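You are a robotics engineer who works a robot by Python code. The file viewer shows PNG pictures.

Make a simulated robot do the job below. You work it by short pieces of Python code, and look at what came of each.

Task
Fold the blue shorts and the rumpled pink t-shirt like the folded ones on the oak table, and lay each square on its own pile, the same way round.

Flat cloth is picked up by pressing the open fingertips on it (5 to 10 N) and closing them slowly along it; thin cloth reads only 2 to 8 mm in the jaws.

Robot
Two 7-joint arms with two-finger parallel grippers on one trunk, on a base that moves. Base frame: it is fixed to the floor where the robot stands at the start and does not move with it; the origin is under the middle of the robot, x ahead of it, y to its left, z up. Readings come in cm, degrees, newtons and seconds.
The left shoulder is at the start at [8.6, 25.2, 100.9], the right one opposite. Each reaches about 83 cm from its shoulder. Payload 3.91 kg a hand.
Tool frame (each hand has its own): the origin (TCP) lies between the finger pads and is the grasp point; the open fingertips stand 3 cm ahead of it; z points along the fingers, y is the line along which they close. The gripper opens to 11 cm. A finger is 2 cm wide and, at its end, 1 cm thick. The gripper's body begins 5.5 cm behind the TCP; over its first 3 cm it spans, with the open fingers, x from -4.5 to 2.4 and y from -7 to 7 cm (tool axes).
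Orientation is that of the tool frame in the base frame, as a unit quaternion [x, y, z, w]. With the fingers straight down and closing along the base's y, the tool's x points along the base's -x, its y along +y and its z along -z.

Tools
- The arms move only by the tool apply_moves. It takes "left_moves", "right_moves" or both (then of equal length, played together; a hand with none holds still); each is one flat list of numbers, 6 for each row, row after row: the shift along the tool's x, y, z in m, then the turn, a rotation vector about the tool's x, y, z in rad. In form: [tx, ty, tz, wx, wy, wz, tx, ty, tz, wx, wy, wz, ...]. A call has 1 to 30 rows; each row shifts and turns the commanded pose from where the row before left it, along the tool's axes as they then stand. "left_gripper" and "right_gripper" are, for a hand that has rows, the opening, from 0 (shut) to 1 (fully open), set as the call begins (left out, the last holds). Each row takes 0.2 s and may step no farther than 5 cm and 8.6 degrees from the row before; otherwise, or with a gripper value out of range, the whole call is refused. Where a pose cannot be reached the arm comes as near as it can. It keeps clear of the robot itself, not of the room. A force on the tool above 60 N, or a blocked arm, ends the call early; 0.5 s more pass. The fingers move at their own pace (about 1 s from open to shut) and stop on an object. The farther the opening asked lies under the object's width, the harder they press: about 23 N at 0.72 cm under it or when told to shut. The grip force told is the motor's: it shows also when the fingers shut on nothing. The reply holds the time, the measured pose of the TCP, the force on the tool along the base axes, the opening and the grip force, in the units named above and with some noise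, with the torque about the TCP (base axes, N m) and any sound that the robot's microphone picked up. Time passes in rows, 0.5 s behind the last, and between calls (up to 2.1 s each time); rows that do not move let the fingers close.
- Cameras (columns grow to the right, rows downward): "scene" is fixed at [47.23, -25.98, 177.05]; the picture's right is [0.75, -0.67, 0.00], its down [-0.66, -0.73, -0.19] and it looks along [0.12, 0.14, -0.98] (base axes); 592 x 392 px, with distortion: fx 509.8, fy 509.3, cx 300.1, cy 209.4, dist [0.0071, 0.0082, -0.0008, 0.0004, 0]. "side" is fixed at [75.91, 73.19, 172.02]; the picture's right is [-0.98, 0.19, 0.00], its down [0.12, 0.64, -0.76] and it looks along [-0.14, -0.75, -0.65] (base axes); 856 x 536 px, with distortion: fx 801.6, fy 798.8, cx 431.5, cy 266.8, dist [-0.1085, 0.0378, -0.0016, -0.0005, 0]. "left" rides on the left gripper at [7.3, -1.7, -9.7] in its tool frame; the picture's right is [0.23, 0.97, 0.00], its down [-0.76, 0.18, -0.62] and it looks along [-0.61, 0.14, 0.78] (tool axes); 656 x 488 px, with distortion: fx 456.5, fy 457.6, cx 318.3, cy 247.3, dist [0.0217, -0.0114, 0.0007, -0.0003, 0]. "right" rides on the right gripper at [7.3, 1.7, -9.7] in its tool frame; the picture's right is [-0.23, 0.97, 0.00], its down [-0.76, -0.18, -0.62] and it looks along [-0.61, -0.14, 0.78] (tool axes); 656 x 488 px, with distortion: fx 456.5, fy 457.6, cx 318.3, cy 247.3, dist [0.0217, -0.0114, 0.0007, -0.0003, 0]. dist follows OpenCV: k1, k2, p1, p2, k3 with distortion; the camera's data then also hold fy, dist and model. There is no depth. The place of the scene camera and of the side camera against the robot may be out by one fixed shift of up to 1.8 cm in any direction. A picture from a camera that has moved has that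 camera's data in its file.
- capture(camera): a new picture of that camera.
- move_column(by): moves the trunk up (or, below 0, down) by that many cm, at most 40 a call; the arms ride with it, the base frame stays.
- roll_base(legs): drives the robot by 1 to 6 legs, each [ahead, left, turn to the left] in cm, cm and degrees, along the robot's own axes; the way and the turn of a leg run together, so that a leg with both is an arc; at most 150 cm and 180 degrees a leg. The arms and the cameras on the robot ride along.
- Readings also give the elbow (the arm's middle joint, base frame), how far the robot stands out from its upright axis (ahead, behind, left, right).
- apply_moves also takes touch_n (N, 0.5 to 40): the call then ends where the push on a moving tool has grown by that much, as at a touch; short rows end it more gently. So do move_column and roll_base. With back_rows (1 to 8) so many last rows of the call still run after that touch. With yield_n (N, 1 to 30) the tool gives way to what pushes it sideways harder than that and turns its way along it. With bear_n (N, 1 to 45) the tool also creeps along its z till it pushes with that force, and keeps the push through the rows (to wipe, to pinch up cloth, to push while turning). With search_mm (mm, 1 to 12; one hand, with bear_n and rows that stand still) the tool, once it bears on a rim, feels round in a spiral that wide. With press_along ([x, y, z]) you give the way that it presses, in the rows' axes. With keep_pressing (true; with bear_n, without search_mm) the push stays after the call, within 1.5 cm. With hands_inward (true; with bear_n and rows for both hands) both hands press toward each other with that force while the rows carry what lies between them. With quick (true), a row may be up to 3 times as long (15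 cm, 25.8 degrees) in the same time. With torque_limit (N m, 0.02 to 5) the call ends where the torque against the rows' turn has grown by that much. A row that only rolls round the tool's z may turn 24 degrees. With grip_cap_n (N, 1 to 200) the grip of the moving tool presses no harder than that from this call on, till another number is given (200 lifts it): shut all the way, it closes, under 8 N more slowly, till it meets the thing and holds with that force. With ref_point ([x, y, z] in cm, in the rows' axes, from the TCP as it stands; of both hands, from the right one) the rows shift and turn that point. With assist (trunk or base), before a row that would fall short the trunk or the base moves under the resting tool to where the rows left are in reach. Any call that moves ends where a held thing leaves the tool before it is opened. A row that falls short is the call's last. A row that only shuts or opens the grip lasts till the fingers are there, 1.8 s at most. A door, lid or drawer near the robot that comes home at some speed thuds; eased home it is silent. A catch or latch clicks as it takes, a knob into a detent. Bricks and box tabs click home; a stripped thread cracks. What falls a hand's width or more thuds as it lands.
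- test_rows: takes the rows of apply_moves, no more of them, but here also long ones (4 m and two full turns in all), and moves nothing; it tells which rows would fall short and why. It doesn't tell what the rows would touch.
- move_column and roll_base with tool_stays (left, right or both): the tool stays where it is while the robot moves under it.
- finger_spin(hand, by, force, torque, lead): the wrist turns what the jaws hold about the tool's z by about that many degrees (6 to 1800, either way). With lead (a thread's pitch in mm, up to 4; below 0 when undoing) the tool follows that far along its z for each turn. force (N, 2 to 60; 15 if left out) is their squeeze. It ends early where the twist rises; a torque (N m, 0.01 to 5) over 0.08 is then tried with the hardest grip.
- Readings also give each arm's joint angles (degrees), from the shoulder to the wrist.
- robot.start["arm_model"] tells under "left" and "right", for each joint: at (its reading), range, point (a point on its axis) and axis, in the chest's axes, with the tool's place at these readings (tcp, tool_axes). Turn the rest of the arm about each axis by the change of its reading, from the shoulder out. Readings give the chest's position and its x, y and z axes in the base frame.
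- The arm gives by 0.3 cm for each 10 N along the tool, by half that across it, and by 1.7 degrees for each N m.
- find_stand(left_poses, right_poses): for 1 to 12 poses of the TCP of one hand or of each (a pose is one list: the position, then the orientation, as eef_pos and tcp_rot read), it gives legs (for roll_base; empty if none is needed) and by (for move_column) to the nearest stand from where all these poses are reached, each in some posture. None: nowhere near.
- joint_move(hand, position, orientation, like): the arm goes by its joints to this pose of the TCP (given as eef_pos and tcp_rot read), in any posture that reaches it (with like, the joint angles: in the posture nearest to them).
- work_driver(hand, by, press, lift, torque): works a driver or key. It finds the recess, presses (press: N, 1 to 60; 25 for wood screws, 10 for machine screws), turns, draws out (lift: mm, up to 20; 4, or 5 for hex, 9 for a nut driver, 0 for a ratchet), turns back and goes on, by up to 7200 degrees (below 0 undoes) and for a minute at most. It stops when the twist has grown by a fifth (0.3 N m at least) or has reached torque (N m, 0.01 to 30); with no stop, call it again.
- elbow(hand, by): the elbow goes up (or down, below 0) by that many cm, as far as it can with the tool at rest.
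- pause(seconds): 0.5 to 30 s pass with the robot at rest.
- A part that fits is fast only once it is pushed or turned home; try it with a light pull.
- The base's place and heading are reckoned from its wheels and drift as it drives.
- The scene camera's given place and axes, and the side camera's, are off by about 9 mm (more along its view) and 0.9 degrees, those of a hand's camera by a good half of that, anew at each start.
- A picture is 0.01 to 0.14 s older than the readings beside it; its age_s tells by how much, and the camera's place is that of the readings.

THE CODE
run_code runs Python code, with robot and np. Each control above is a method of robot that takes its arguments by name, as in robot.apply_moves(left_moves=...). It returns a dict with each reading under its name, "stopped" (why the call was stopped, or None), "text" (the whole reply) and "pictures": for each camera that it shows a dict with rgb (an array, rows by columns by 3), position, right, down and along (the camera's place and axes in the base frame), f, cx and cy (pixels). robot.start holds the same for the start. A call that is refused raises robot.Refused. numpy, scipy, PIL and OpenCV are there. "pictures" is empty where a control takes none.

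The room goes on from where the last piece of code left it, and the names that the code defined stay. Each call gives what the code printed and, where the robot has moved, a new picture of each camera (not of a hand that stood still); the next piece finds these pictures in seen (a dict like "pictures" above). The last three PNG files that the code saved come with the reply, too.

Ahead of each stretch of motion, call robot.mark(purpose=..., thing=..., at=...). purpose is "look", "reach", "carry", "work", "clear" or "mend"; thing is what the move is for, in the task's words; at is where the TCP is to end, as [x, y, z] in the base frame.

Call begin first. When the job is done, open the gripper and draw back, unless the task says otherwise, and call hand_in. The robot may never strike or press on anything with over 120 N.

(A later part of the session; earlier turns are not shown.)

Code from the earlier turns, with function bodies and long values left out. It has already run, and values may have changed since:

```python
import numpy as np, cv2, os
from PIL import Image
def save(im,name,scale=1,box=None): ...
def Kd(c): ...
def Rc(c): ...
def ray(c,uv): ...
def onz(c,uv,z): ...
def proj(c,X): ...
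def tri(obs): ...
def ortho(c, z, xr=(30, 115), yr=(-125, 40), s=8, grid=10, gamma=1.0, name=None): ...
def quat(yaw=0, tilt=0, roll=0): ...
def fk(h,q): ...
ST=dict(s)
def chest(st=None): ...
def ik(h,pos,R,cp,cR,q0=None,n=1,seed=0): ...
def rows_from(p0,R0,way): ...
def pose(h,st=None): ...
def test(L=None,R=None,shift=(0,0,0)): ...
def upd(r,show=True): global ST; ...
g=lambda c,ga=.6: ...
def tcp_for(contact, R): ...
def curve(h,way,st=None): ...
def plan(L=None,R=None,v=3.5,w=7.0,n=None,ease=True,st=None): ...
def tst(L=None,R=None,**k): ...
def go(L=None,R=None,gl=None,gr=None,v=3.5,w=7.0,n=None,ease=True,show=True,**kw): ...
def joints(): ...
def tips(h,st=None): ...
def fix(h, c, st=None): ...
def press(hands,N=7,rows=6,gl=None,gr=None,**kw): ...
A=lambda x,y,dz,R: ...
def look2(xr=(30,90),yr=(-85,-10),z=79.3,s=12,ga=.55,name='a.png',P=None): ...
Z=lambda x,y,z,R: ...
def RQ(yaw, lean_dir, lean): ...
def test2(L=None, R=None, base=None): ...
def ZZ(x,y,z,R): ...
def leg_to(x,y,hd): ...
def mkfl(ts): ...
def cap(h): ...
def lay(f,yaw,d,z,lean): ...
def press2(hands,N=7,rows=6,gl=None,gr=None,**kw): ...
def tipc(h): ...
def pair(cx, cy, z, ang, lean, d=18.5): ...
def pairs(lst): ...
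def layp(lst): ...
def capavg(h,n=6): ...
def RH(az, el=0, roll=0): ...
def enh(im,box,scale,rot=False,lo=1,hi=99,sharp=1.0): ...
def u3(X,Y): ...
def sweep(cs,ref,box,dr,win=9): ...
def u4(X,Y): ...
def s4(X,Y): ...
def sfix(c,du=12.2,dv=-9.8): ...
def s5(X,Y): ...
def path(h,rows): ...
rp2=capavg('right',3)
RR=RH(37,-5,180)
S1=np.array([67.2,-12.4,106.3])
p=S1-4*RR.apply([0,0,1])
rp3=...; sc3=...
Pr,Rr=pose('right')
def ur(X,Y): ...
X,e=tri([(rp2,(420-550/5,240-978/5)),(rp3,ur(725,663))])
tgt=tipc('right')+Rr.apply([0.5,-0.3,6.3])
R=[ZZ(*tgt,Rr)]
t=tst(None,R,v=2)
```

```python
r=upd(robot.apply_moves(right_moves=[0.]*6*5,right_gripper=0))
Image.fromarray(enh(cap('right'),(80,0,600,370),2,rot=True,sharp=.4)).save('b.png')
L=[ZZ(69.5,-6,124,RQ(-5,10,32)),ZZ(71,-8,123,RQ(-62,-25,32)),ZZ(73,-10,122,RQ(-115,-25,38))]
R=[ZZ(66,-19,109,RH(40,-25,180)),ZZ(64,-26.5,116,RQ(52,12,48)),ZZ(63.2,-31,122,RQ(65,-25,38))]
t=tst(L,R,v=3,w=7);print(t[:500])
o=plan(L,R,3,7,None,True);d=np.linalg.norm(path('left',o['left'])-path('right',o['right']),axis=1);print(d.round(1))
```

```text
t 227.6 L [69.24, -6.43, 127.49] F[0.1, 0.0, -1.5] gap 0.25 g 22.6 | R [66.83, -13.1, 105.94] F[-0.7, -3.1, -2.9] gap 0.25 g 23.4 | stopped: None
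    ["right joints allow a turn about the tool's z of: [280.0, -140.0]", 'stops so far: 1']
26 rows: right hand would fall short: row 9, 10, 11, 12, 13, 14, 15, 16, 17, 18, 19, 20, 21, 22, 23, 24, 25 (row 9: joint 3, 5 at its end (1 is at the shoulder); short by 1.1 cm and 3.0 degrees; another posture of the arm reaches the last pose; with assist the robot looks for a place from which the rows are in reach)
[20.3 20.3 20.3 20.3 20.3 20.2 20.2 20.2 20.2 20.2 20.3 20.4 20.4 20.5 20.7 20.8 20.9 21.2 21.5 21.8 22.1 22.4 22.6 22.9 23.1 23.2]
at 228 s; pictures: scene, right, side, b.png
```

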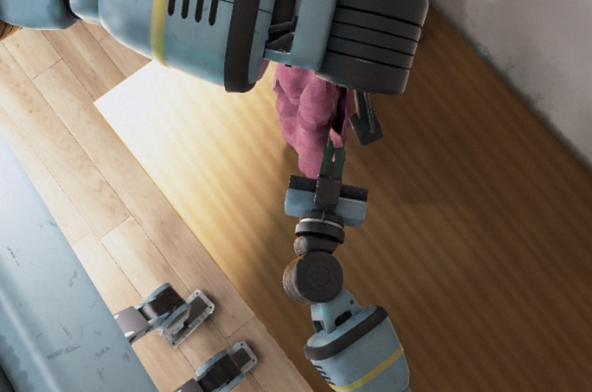

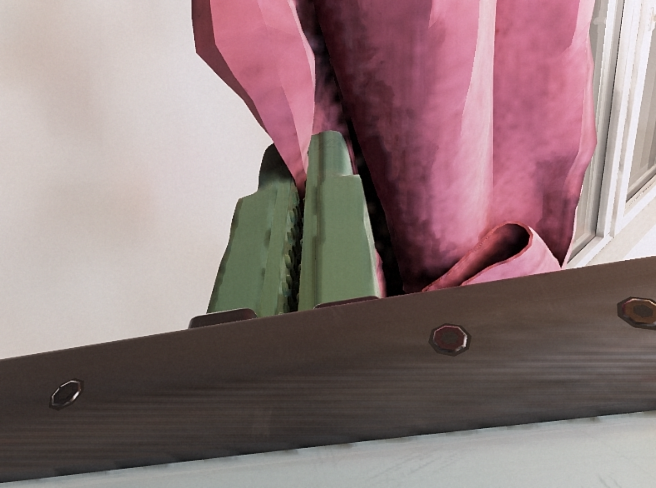

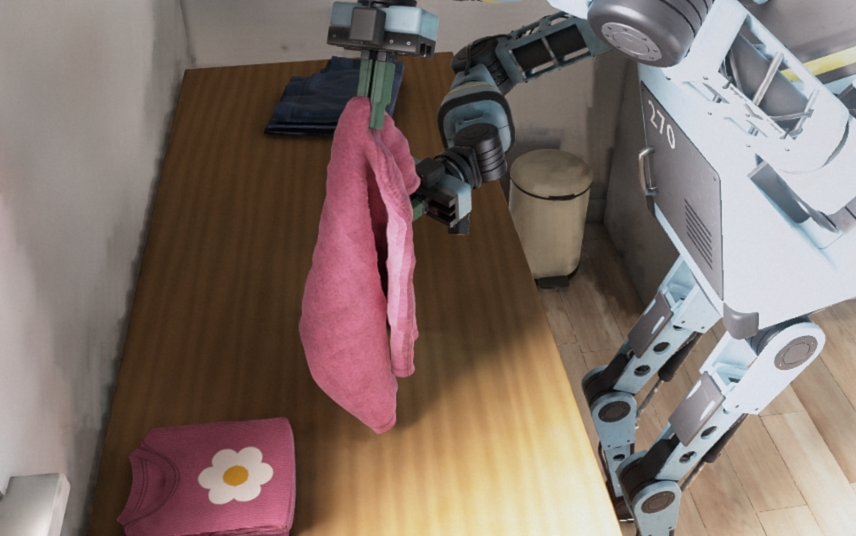

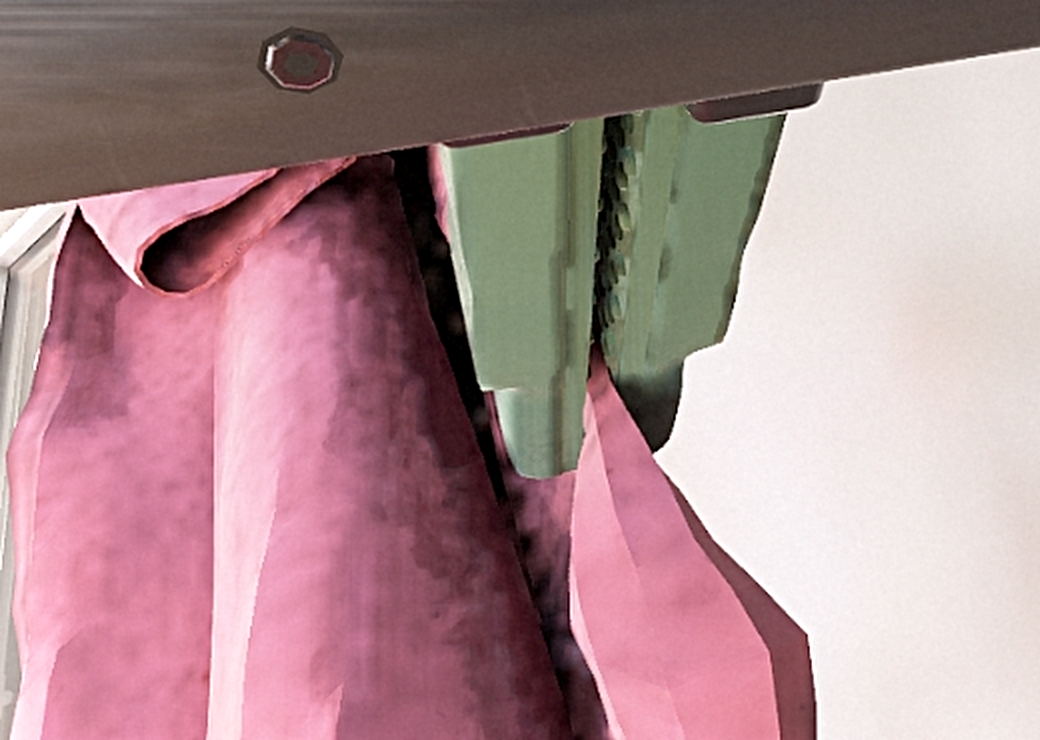

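```python
def dist(L,R,v=3,w=7):
    o=plan(L,R,v,w,None,True);return np.linalg.norm(path('left',o['left'])-path('right',o['right']),axis=1)
for a1,e1,a2 in ((60,-8,50),(68,-12,55),(55,0,50),(70,-5,60)):
    L=[ZZ(69,-7,123,RQ(-5,10,32)),ZZ(70,-9,121,RQ(-62,-25,32)),ZZ(73,-10,121,RQ(-115,-25,38))]
    R=[ZZ(64,-19,107,RH(a1,e1,180)),ZZ(62.5,-27,113,RQ(65,a2,48)),ZZ(63.2,-31,121,RQ(65,-25,38))]
    print((a1,e1,a2),tst(L,R,v=3,w=7)[:260],dist(L,R).max().round(1))
```

```text
(60, -8, 50) 26 rows: right hand would fall short: row 15, 16, 17, 18, 19, 20, 21, 22, 23, 24, 25, 26 (row 15: joint 3, 5 at its end (1 is at the shoulder); short by 0.8 cm and 3.0 degrees; another posture of the arm reaches the last pose; with assist the robot looks for a 23.2
(68, -12, 55) 26 rows: every row is in reach 23.2
(55, 0, 50) 26 rows: right hand would fall short: row 15, 16, 17, 18, 19, 20, 21, 22, 23, 24, 25, 26 (row 15: joint 3, 5 at its end (1 is at the shoulder); short by 0.5 cm and 2.0 degrees; another posture of the arm reaches the last pose; with assist the robot looks for a 23.2
(70, -5, 60) 27 rows: every row is in reach 23.2
at 228 s; pictures: scene, side
```

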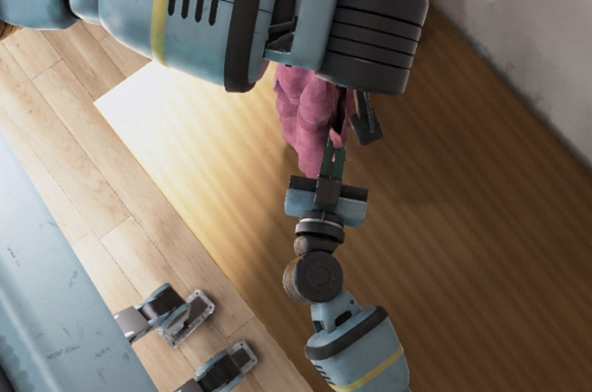

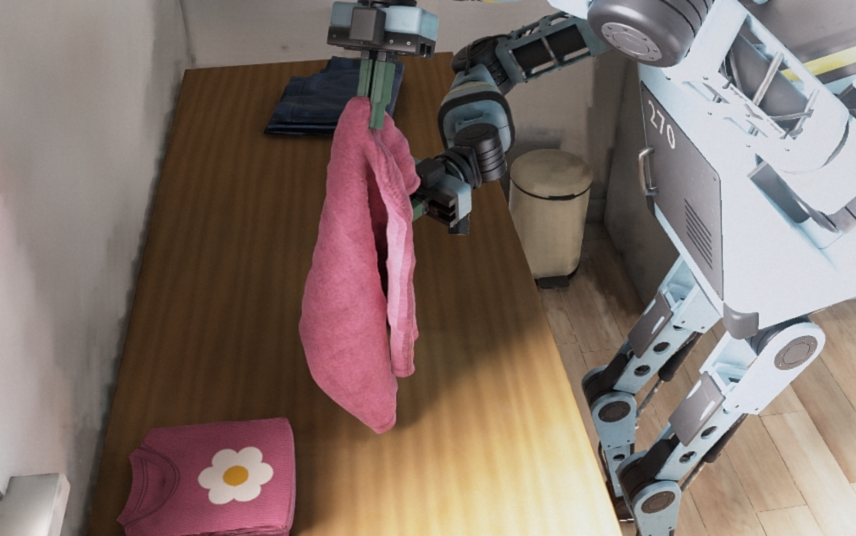

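```python
L=[ZZ(69,-7,124,RQ(-5,10,32)),ZZ(70,-9,123,RQ(-62,-25,32)),ZZ(73,-10,122,RQ(-115,-25,38))]
R=[ZZ(64,-19,108,RH(71,-8,180)),ZZ(62.5,-27,114,RQ(66,60,48)),ZZ(63.2,-31,122,RQ(65,-25,38))]
t=tst(L,R,v=3,w=7);print(t[:300],dist(L,R).round(1))
if 'short' not in t:
    robot.mark(purpose="work",thing="pink t-shirt: spread it by both shoulders",at=[62,-30,124])
    r=go(L,R,v=3,w=7)
    r=upd(robot.pause(seconds=1.5))
    sp=capavg('side',3);sc2=capavg('scene',3)
    Image.fromarray(enh(sp,(220,30,560,420),2.8,sharp=.3)).save('a.png')
    save(sc2,'b.png',2)
    joints()
```

```text
27 rows: every row is in reach [20.3 20.5 20.5 20.6 20.6 20.6 20.6 20.6 20.6 20.8 21.  21.1 21.3 21.4 21.5 21.6 21.5 21.5 21.6 21.7 21.8 22.  22.2 22.5 22.8 23.  23.2]
t 233.5 L [71.37, -9.22, 124.43] F[0.0, -0.3, -0.1] gap 0.25 g 23.3 | R [61.51, -30.25, 124.36] F[-0.8, -0.3, -1.9] gap 0.25 g 23.0 | stopped: None
    ["left joints allow a turn about the tool's z of: [130.0, -210.0]", "right joints allow a turn about the tool's z of: [160.0, -180.0]", 'stops so far: 1']
t 235.1 L [71.34, -9.21, 124.38] F[0.1, -0.3, 0.1] gap 0.25 g 23.7 | R [61.48, -30.26, 124.31] F[-1.0, -0.7, -1.7] gap 0.25 g 23.0 | stopped: None
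    ['stops so far: 1']
left [137.1, 26.3, -103.0, 96.1, 90.3, -62.1, -40.2] elbow [46.4, 23.11, 138.39]
right [152.4, 30.6, -112.2, 116.5, 90.3, -85.0, 13.4] elbow [39.6, -53.9, 143.8]
chest [17.05, -13.76, 123.09] base [16.26, -13.81, -0.8]
at 235 s; pictures: scene, right, left, side, a.png, b.png
```

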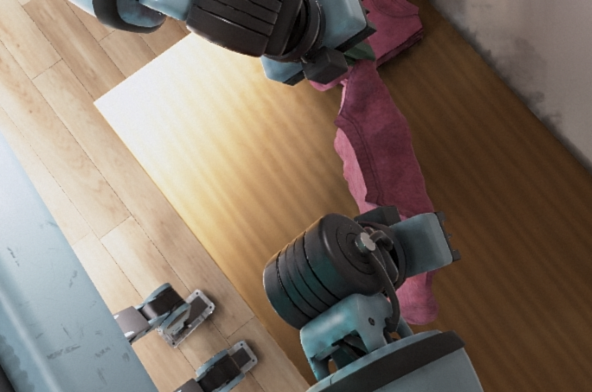

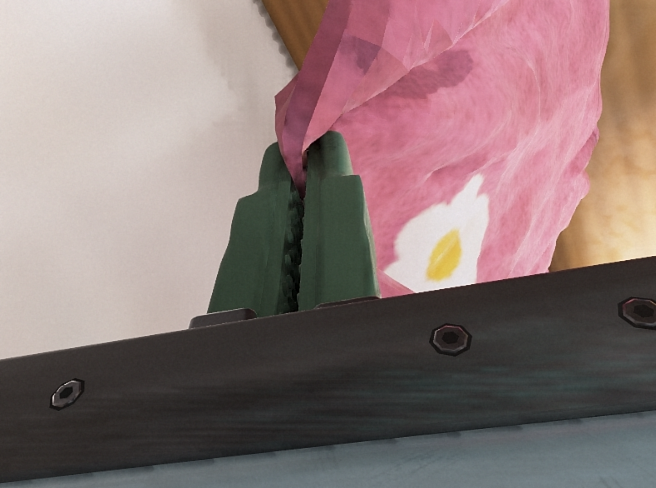

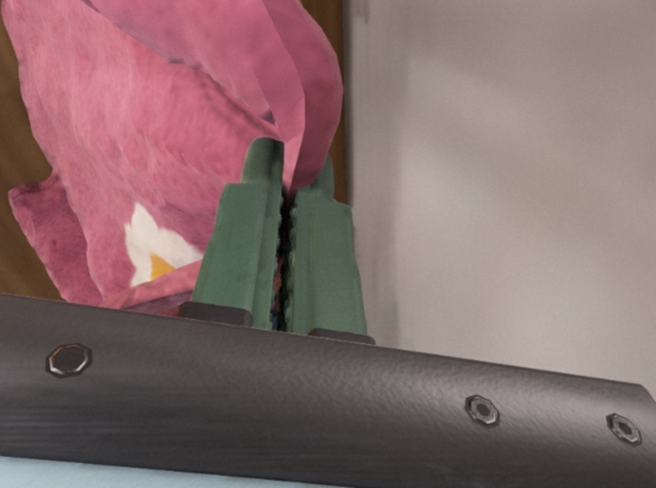

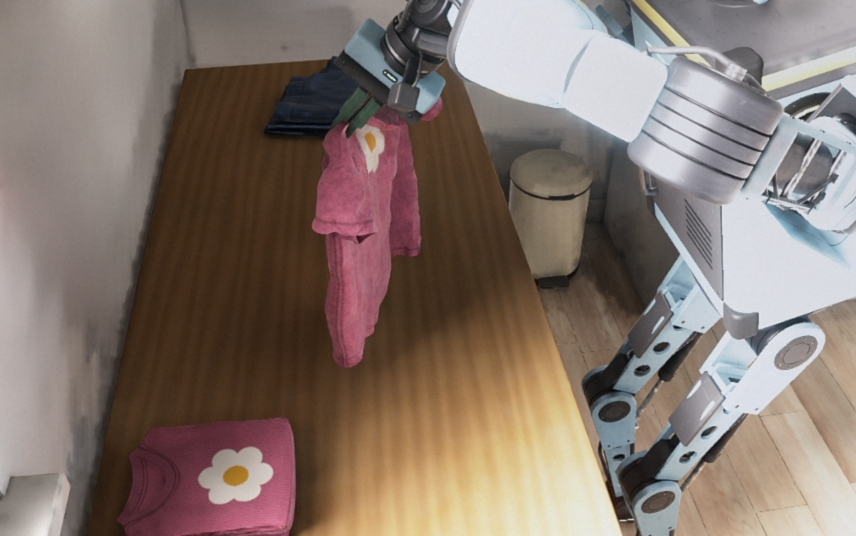

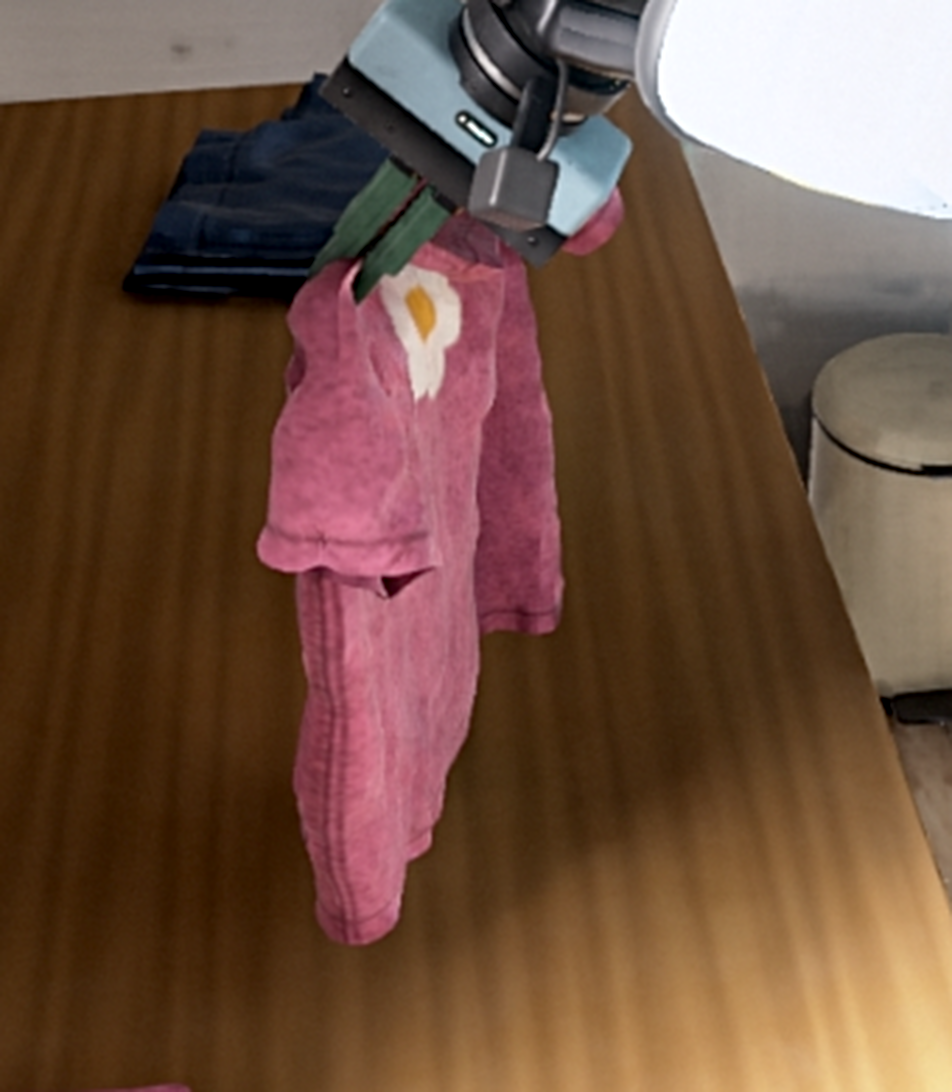

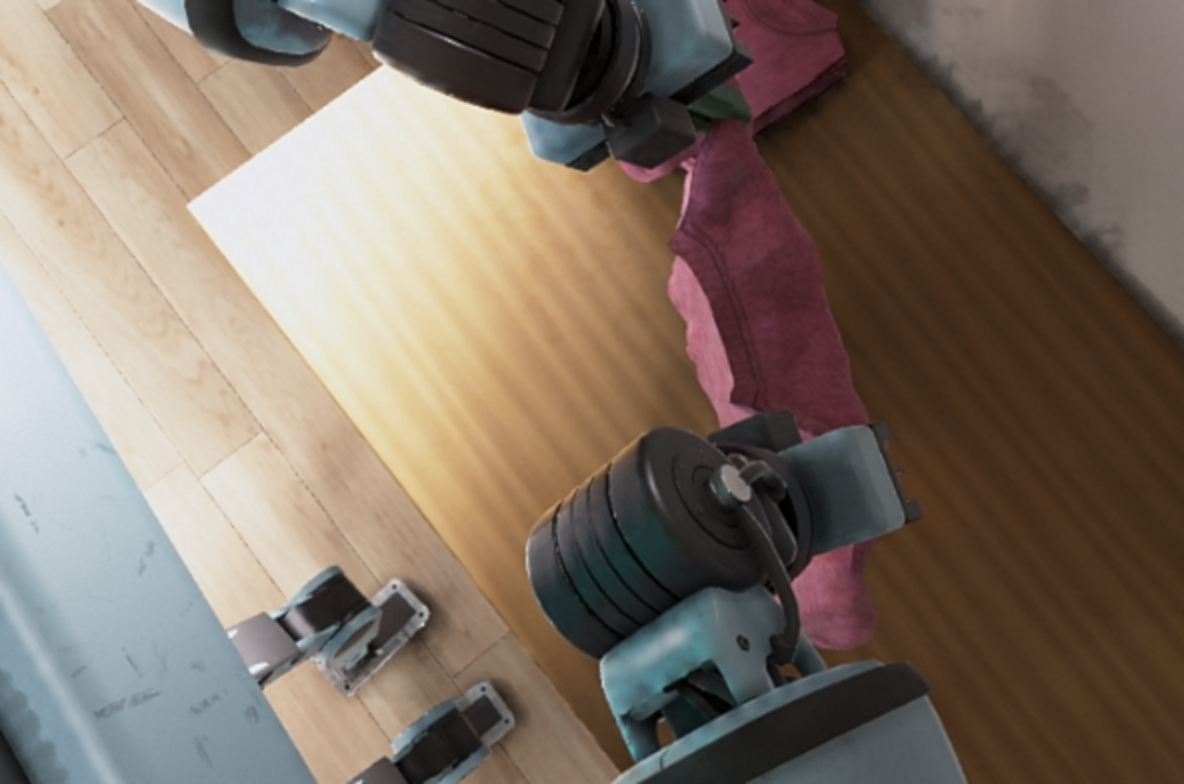

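```python
spc=sfix(sp)
for nm,uv,yy in (('hemL',(347,366),(-10,-8,-6)),('hemR',(418,256),(-34,-32,-30)),('slvL',(315,232),(-4,-2,0))):
    v=ray(spc,uv)[0];c=np.array(spc['position'])
    print(nm,[ (c+v*(y-c[1])/v[1]).round(1) for y in yy])
def lay(N,a,d=24,Lh=36,leanend=42):
    u=np.array([np.cos(np.radians(a)),np.sin(np.radians(a))]);out=[]
    for s_,z,ln in ((Lh+2,78+Lh+3,45),(Lh-4,78+Lh-2,45),(Lh/2,78+Lh/2+1,45),(3,82.5,leanend),(0,80,leanend)):
        c=np.array(N)+u*s_;out.append(pair(c[0],c[1],z,a,ln,d))
    return [o[0] for o in out],[o[1] for o in out]
b0=ST['robot x, y, heading']
for N,a in (((54,-20),-40),((55,-16),-40),((54,-18),-35)):
    L,R=lay(N,a)
    for base in (b0,(16,-20,-15),(19,-22,-20),(14,-22,0)):
        print(N,a,base,test2(L,R,base=base)[:230]);
```

```text
hemL [array([ 75.1, -10. ,  80.7]), array([75.2, -8. , 82.9]), array([75.2, -6. , 85.1])]
hemR [array([ 60.2, -34. ,  80.5]), array([ 60.5, -32. ,  82.2]), array([ 60.8, -30. ,  83.9])]
slvL [array([ 77.1,  -4. , 111.9]), array([ 77.1,  -2. , 113.4]), array([ 77.1,   0. , 115. ])]
(54, -20) -40 [16.26, -13.81, -0.8] left hand would fall short: row 1, 2 (row 1: the arm would meet the robot's body; short by 8.6 cm and 4.0 degrees; another posture of the arm reaches the last pose; with assist the robot looks for a place from which the rows are i
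(54, -20) -40 (16, -20, -15) every row is in reach
(54, -20) -40 (19, -22, -20) every row is in reach
(54, -20) -40 (14, -22, 0) left hand would fall short: row 1, 2 (row 1: the arm would meet the robot's body; short by 5.8 cm and 4.0 degrees; another posture of the arm reaches the last pose; with assist the robot looks for a place from which the rows are i
(55, -16) -40 [16.26, -13.81, -0.8] left hand would fall short: row 1, 2 (row 1: the arm is stretched; short by 6.7 cm and 4.0 degrees; another posture of the arm reaches the last pose; with assist the robot looks for a place from which the rows are in reach)
(55, -16) -40 (16, -20, -15) every row is in reach
(55, -16) -40 (19, -22, -20) every row is in reach
(55, -16) -40 (14, -22, 0) left hand would fall short: row 1, 2 (row 1: the arm is stretched; short by 4.7 cm and 3.0 degrees; another posture of the arm reaches the last pose; with assist the robot looks for a place from which the rows are in reach)
(54, -18) -35 [16.26, -13.81, -0.8] left hand would fall short: row 1, 2 (row 1: the arm would meet the robot's body; short by 5.9 cm and 3.0 degrees; another posture of the arm reaches the last pose; with assist the robot looks for a place from which the rows are i
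(54, -18) -35 (16, -20, -15) every row is in reach
(54, -18) -35 (19, -22, -20) every row is in reach
(54, -18) -35 (14, -22, 0) left hand would fall short: row 1, 2 (row 1: the arm is stretched; short by 4.2 cm and 2.0 degrees; another posture of the arm reaches the last pose; with assist the robot looks for a place from which the rows are in reach)
at 235 s; pictures: scene, side
```

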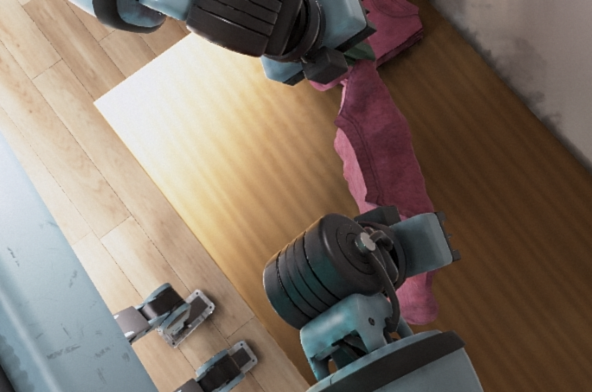

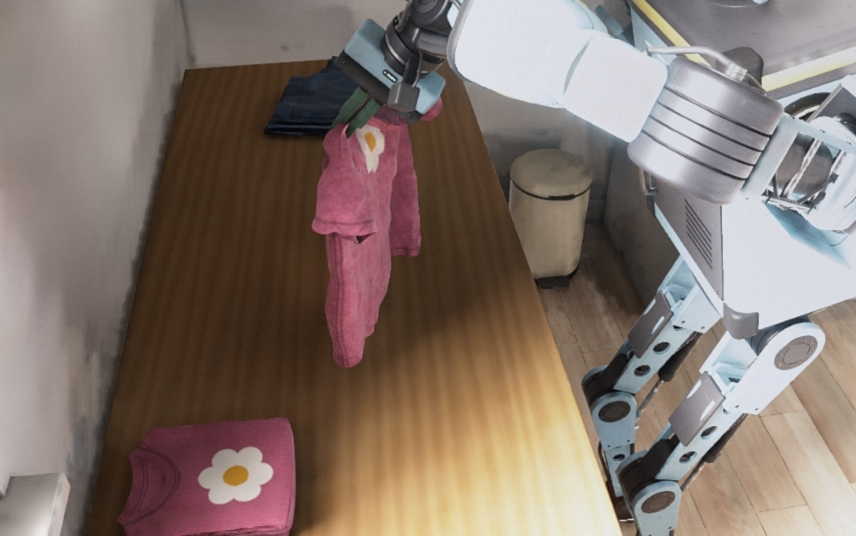

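```python
def lay(N,a,d=24.5,Lh=39,leanend=42):
    u=np.array([np.cos(np.radians(a)),np.sin(np.radians(a))]);out=[]
    for s_,z,ln in ((Lh+3,78+Lh+3,45),(Lh-4,78+Lh-2,45),(Lh/2,78+Lh/2+1,45),(3,82.5,leanend),(0,80,leanend)):
        c=np.array(N)+u*s_;out.append(pair(c[0],c[1],z,a,ln,d))
    return [o[0] for o in out],[o[1] for o in out]
for N,a in (((57,-22),-55),((55,-22),-48)):
    L,R=lay(N,a)
    for base in ((18,-24,-30),(20,-27,-25),(20,-30,-25),(20,-24,-35),(22,-28,-20)):
        print(N,a,base,test2(L,R,base=base)[:200]);
r=robot.pause(seconds=.5) if False else None
print({k:v for k,v in ST.items() if 'stand' in k or 'ahead' in k or 'out' in k})
```

```text
(57, -22) -55 (18, -24, -30) right hand would fall short: row 4, 5 (row 4: the arm would meet the robot's body; short by 3.3 cm and 0.0 degrees; no clear posture reaches the last pose from here; it does with the base 0.0 cm ahead
(57, -22) -55 (20, -27, -25) right hand would fall short: row 4, 5 (row 4: the arm would meet the robot's body; short by 5.6 cm and 1.0 degrees; no clear posture reaches the last pose from here; it does with the base -7.1 cm ahea
(57, -22) -55 (20, -30, -25) right hand would fall short: row 4, 5 (row 4: the arm would meet the robot's body; short by 11.4 cm and 1.0 degrees; no clear posture reaches the last pose from here; it does with the base -7.1 cm ahe
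(57, -22) -55 (20, -24, -35) right hand would fall short: row 4, 5 (row 4: the arm would meet the robot's body; short by 5.6 cm and 1.0 degrees; no clear posture reaches the last pose from here; it does with the base 0.0 cm ahead
(57, -22) -55 (22, -28, -20) right hand would fall short: row 4, 5 (row 4: the arm would meet the robot's body; short by 4.6 cm and 1.0 degrees; no clear posture reaches the last pose from here; it does with the base -7.1 cm ahea
(55, -22) -48 (18, -24, -30) right hand would fall short: row 5 (row 5: the arm would meet the robot's body; short by 2.0 cm and 0.0 degrees; another posture of the arm reaches the last pose; with assist the robot looks for a pla
(55, -22) -48 (20, -27, -25) right hand would fall short: row 4, 5 (row 4: the arm would meet the robot's body; short by 2.1 cm and 0.0 degrees; no clear posture reaches the last pose from here; it does with the base -7.1 cm ahea
(55, -22) -48 (20, -30, -25) right hand would fall short: row 4, 5 (row 4: the arm would meet the robot's body; short by 9.1 cm and 2.0 degrees; no clear posture reaches the last pose from here; it does with the base -7.1 cm ahea
(55, -22) -48 (20, -24, -35) right hand would fall short: row 4 (row 4: the arm would meet the robot's body; short by 2.3 cm and 0.0 degrees; another posture of the arm reaches the last pose; with assist the robot looks for a pla
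(55, -22) -48 (22, -28, -20) right hand would fall short: row 4, 5 (row 4: the arm would meet the robot's body; short by 2.1 cm and 0.0 degrees; no clear posture reaches the last pose from here; it does with the base -7.1 cm ahea
{'stands out': [58.0, 28.0, 44.0, 47.0], "left joints allow a turn about the tool's z of": [130.0, -210.0], "right joints allow a turn about the tool's z of": [160.0, -180.0]}
at 235 s; pictures: scene, side
```

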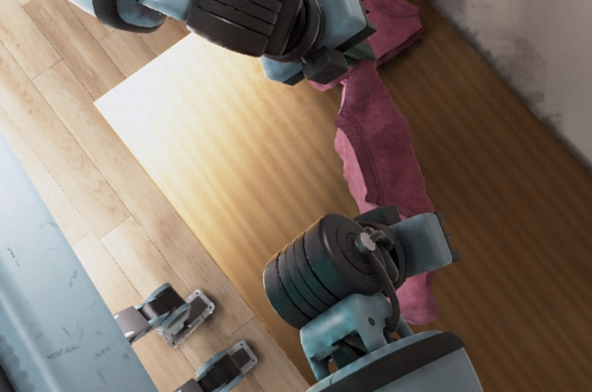

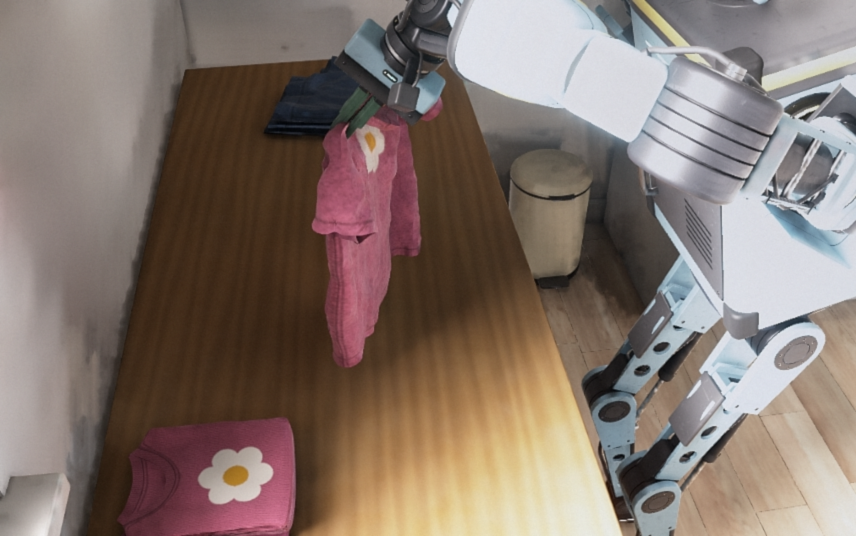

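```python
for N,a,le in (((57,-22),-55,35),((56,-22),-50,38)):
    L,R=lay(N,a,leanend=le)
    for base in ((16,-16,-32),(16,-20,-28),(18,-16,-35),(14,-20,-30),(17,-14,-40)):
        print(N,a,base,test2(L,R,base=base)[:150]);
```

```text
(57, -22) -55 (16, -16, -32) left hand would fall short: row 1 (row 1: the arm is stretched; short by 2.3 cm and 1.0 degrees; another posture of the arm reaches the last pose; wit
(57, -22) -55 (16, -20, -28) left hand would fall short: row 1 (row 1: the arm is stretched; short by 1.4 cm and 0.0 degrees; another posture of the arm reaches the last pose; wit
(57, -22) -55 (18, -16, -35) every row is in reach
(57, -22) -55 (14, -20, -30) left hand would fall short: row 1 (row 1: the arm is stretched; short by 2.5 cm and 1.0 degrees; another posture of the arm reaches the last pose; wit
(57, -22) -55 (17, -14, -40) every row is in reach
(56, -22) -50 (16, -16, -32) left hand would fall short: row 1 (row 1: the arm is stretched; short by 0.9 cm and 0.0 degrees; another posture of the arm reaches the last pose; wit
(56, -22) -50 (16, -20, -28) every row is in reach
(56, -22) -50 (18, -16, -35) every row is in reach
(56, -22) -50 (14, -20, -30) left hand would fall short: row 1 (row 1: the arm is stretched; short by 1.1 cm and 0.0 degrees; another posture of the arm reaches the last pose; wit
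(56, -22) -50 (17, -14, -40) every row is in reach
at 235 s; pictures: scene, side
```

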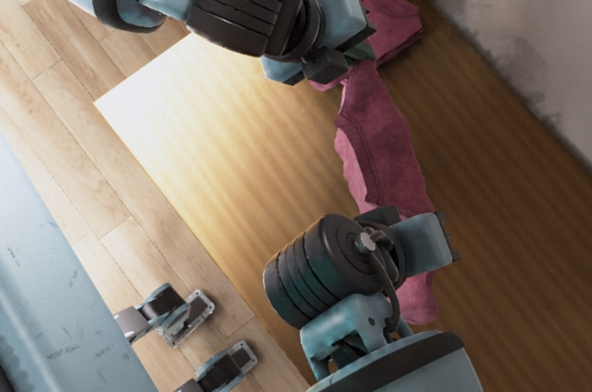

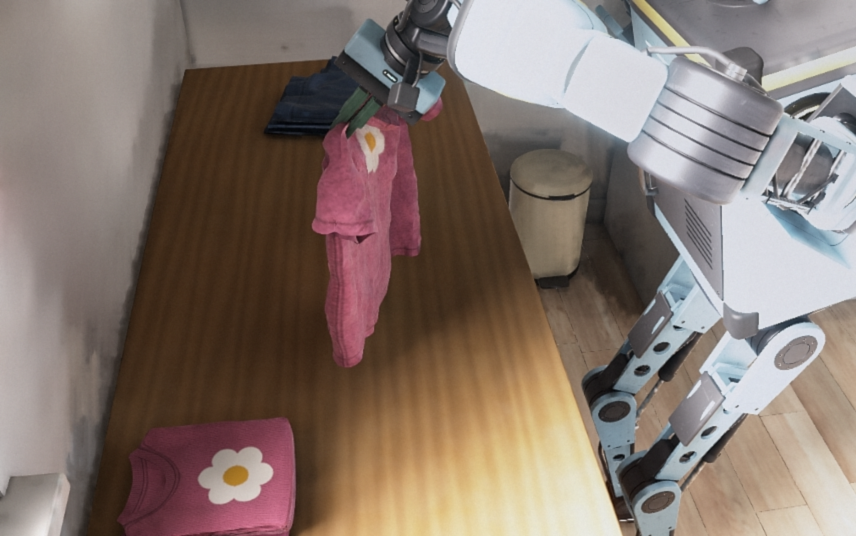

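```python
robot.mark(purpose="carry",thing="pink t-shirt: to the free part of the table",at=[70,-62,122])
r=upd(robot.roll_base(legs=[leg_to(18,-16,-35)]))
print(ST['robot x, y, heading'],tipc('left'),tipc('right'))
N=np.array([57.,-22]);a=-54
Ls,Rs=lay(N,a,leanend=36)
Ls[0]=(Ls[0][0]+[0,0,1.5],Ls[0][1]);Rs[0]=(Rs[0][0]+[0,0,1.5],Rs[0][1])
print(test2(Ls,Rs,base=ST['robot x, y, heading'])[:300])
t=tst(Ls[:1],Rs[:1],v=2.5);print(t[:300])
if 'short' not in t and not r['stopped']:
    r=go(Ls[:1],Rs[:1],v=2.5)
    r=upd(robot.pause(seconds=1.0))
    sp=cap('side');Image.fromarray(enh(sp,(180,0,520,330),3,sharp=.3)).save('a.png')
```

```text
t 237.5 L [65.56, -44.34, 124.34] F[0.2, -0.5, -0.6] gap 0.25 g 22.9 | R [45.36, -55.88, 124.34] F[-1.2, 0.1, -1.7] gap 0.25 g 23.0 | stopped: None
    ['stops so far: 1']
[17.65, -15.84, -36.1] [ 66.48 -45.95 121.98] [ 46.3  -57.47 121.97]
every row is in reach
13 rows: every row is in reach
t 241.0 L [90.34, -47.15, 123.64] F[0.0, -0.5, -0.8] gap 0.25 g 22.8 | R [70.5, -61.39, 123.56] F[-1.1, -0.2, -2.3] gap 0.25 g 22.8 | stopped: None
    ["left joints allow a turn about the tool's z of: [80.0, -260.0]", "right joints allow a turn about the tool's z of: [190.0, -150.0]", 'stops so far: 1']
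t 242.1 L [90.35, -47.12, 123.65] F[0.1, -0.5, -0.6] gap 0.25 g 22.7 | R [70.47, -61.4, 123.56] F[-1.1, -0.1, -2.1] gap 0.25 g 22.9 | stopped: None
    ['stops so far: 1']
at 242 s; pictures: scene, right, left, side, a.png
```

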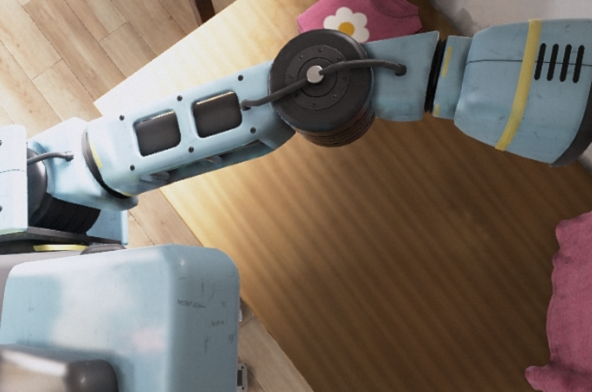

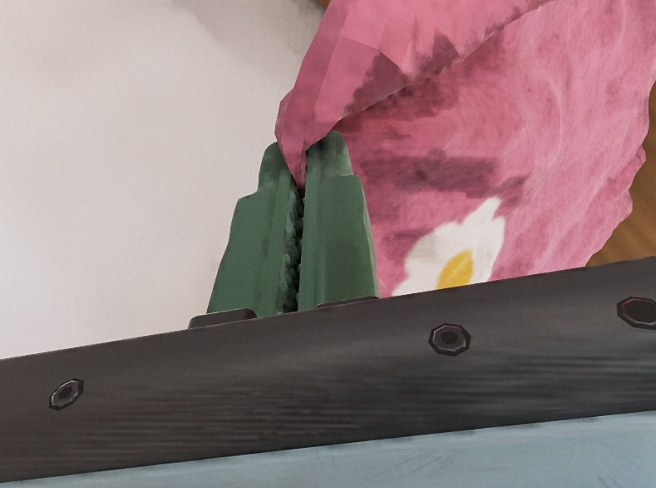

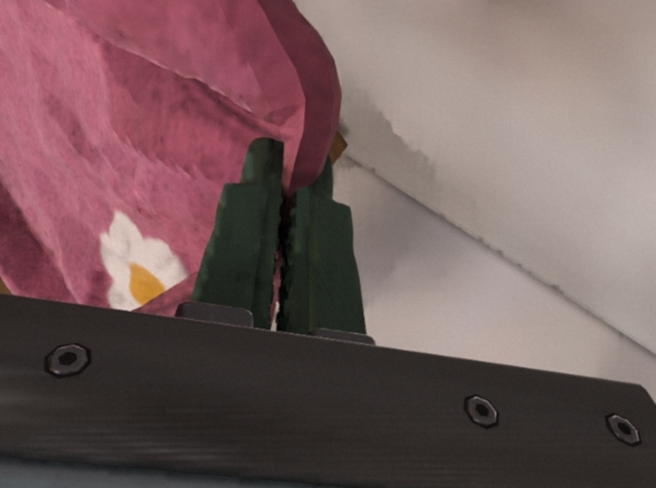

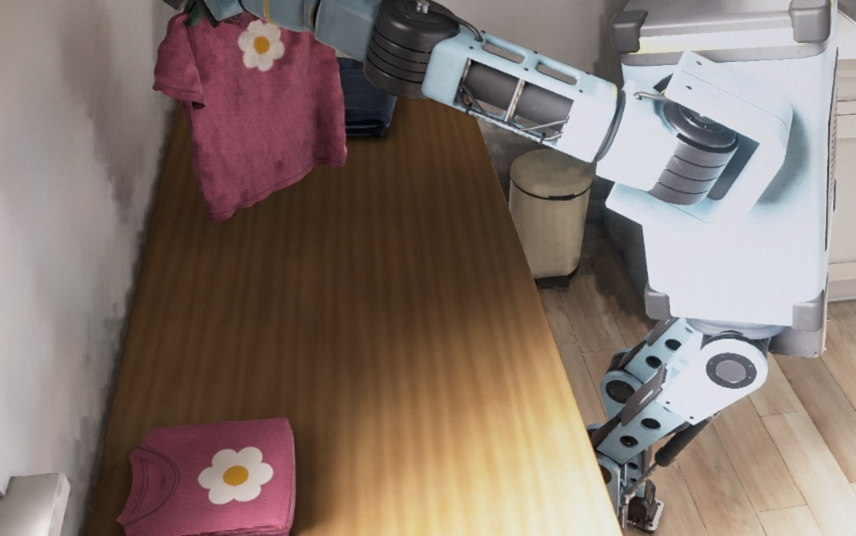

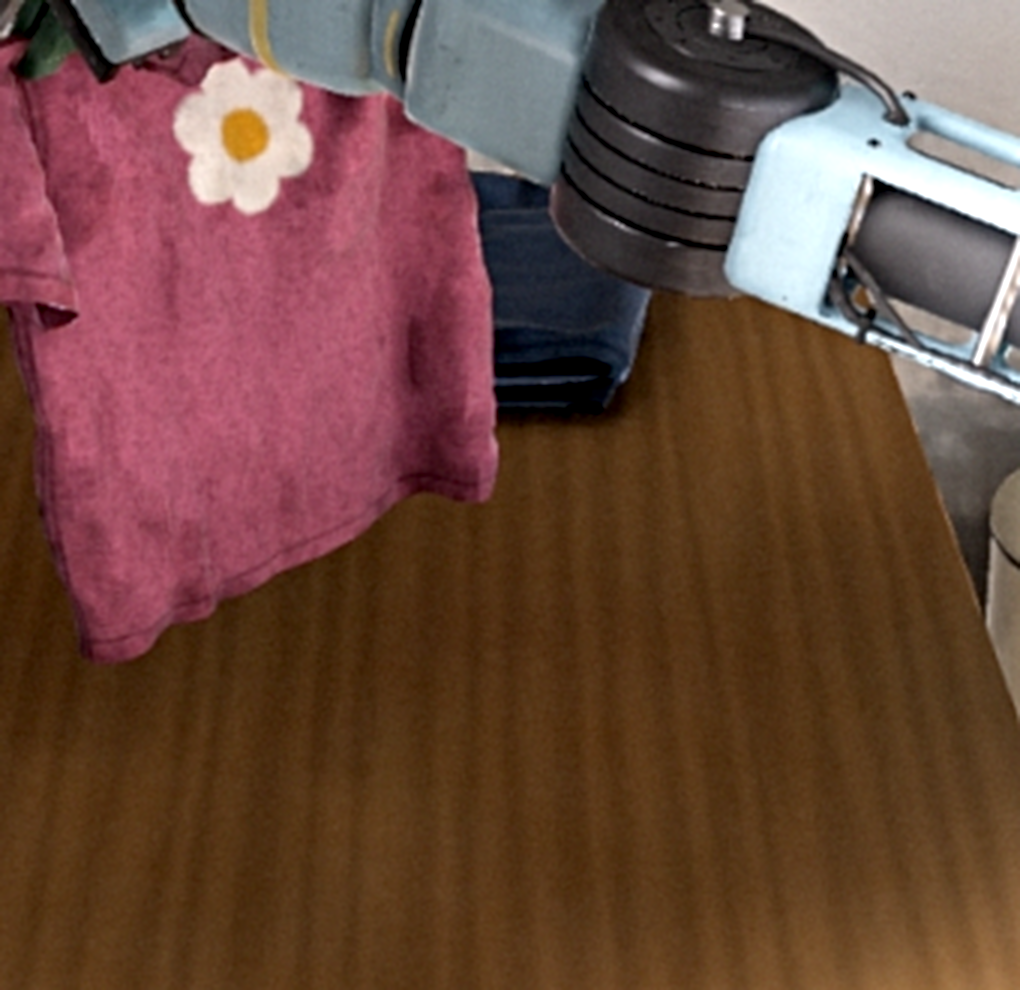

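```python
t=tst(Ls[1:4],Rs[1:4],v=2.6);print(t[:300])
if 'short' not in t:
    robot.mark(purpose="work",thing="pink t-shirt: lay it out flat, face down",at=[47,-29,82])
    r=go(Ls[1:4],Rs[1:4],v=2.6)
    P=look2(xr=(32,105),yr=(-75,10),z=78.8,s=8)
    save(g(P['side'],.7),'b.png',2.2,box=(140,100,640,460))
```

```text
24 rows: every row is in reach
t 248.1 L [67.76, -15.7, 84.99] F[0.0, -0.4, -0.2] gap 0.25 g 23.0 | R [47.86, -30.08, 85.04] F[-0.9, 0.2, -1.4] gap 0.25 g 22.4 | stopped: None
    ["left joints allow a turn about the tool's z of: [170.0, -290.0]", "right joints allow a turn about the tool's z of: [180.0, -40.0]", 'stops so far: 1']
at 249 s; pictures: scene, right, left, side, a.png, b.png
```

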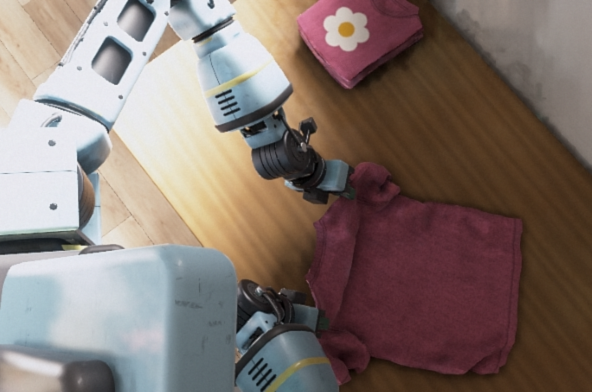

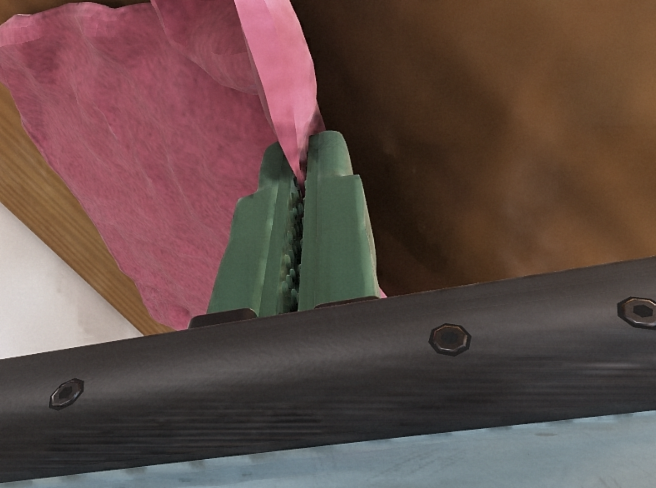

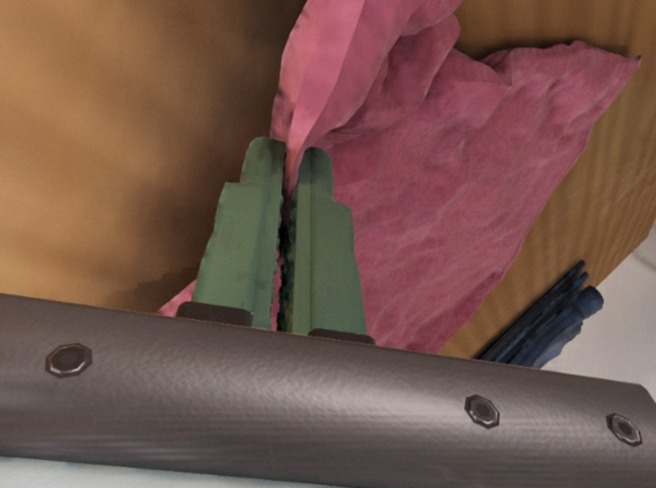

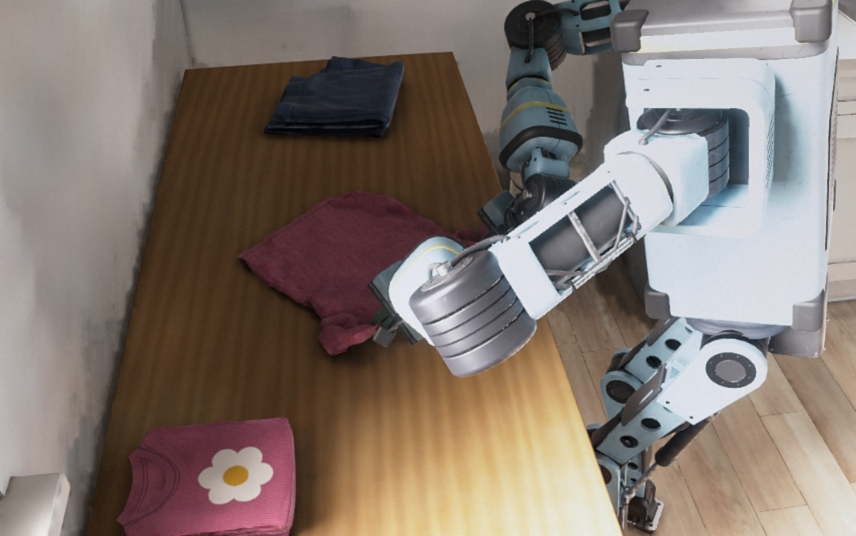

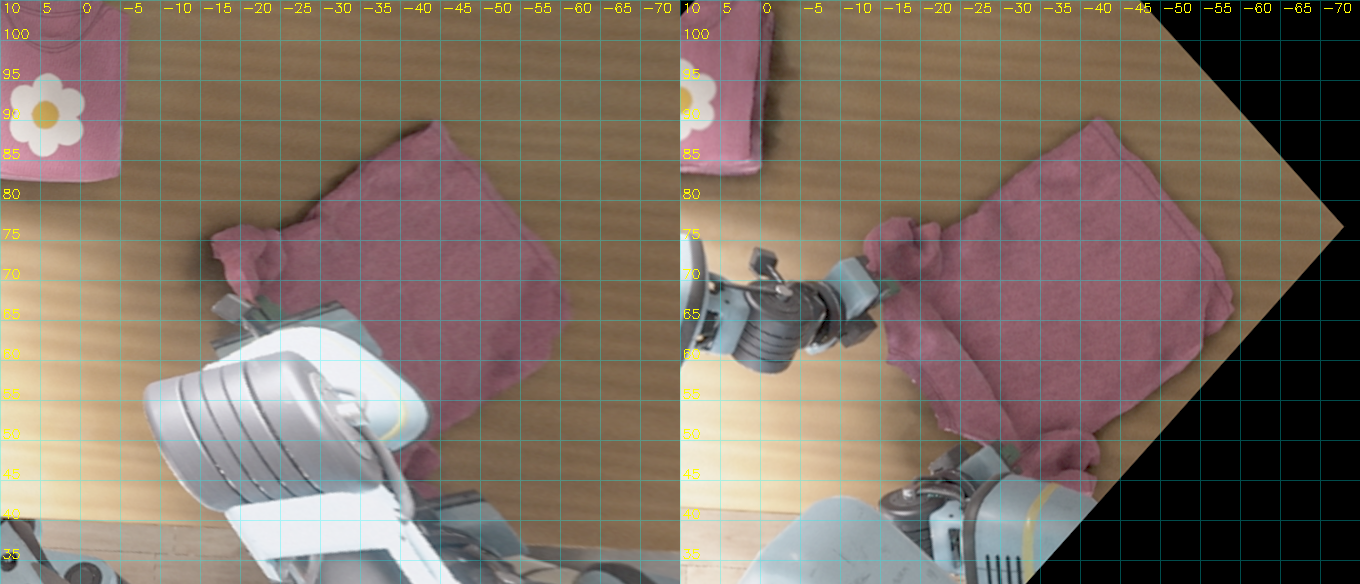

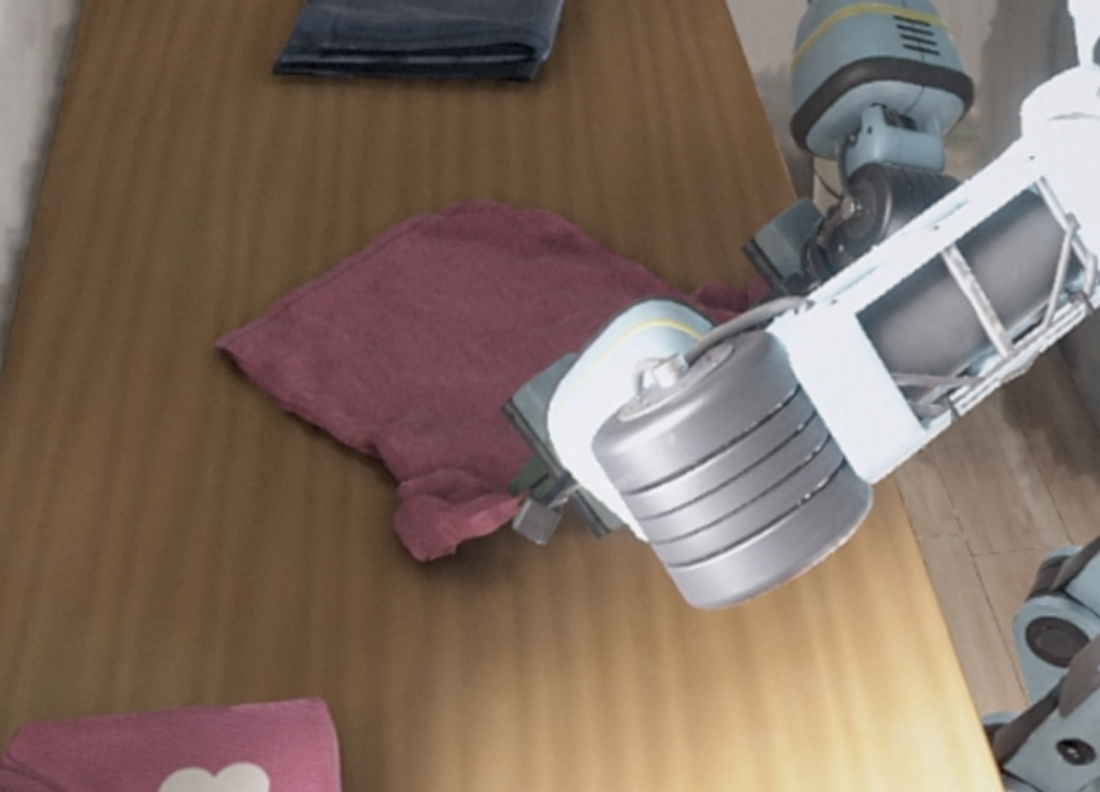

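```python
sc2=capavg('scene',10);sp=capavg('side',10)
Image.fromarray(enh(sc2,(290,140,540,392),4.2,sharp=.5)).save('a.png')
Image.fromarray(enh(sp,(290,280,420,370),8,sharp=.5)).save('b.png')
Image.fromarray(np.hstack([enh(cap('left'),(220,0,656,300),1.8,sharp=.5),enh(cap('right'),(0,0,436,300),1.8,sharp=.5)])).save('c.png')
```

```text
at 249 s; pictures: a.png, b.png, c.png
```

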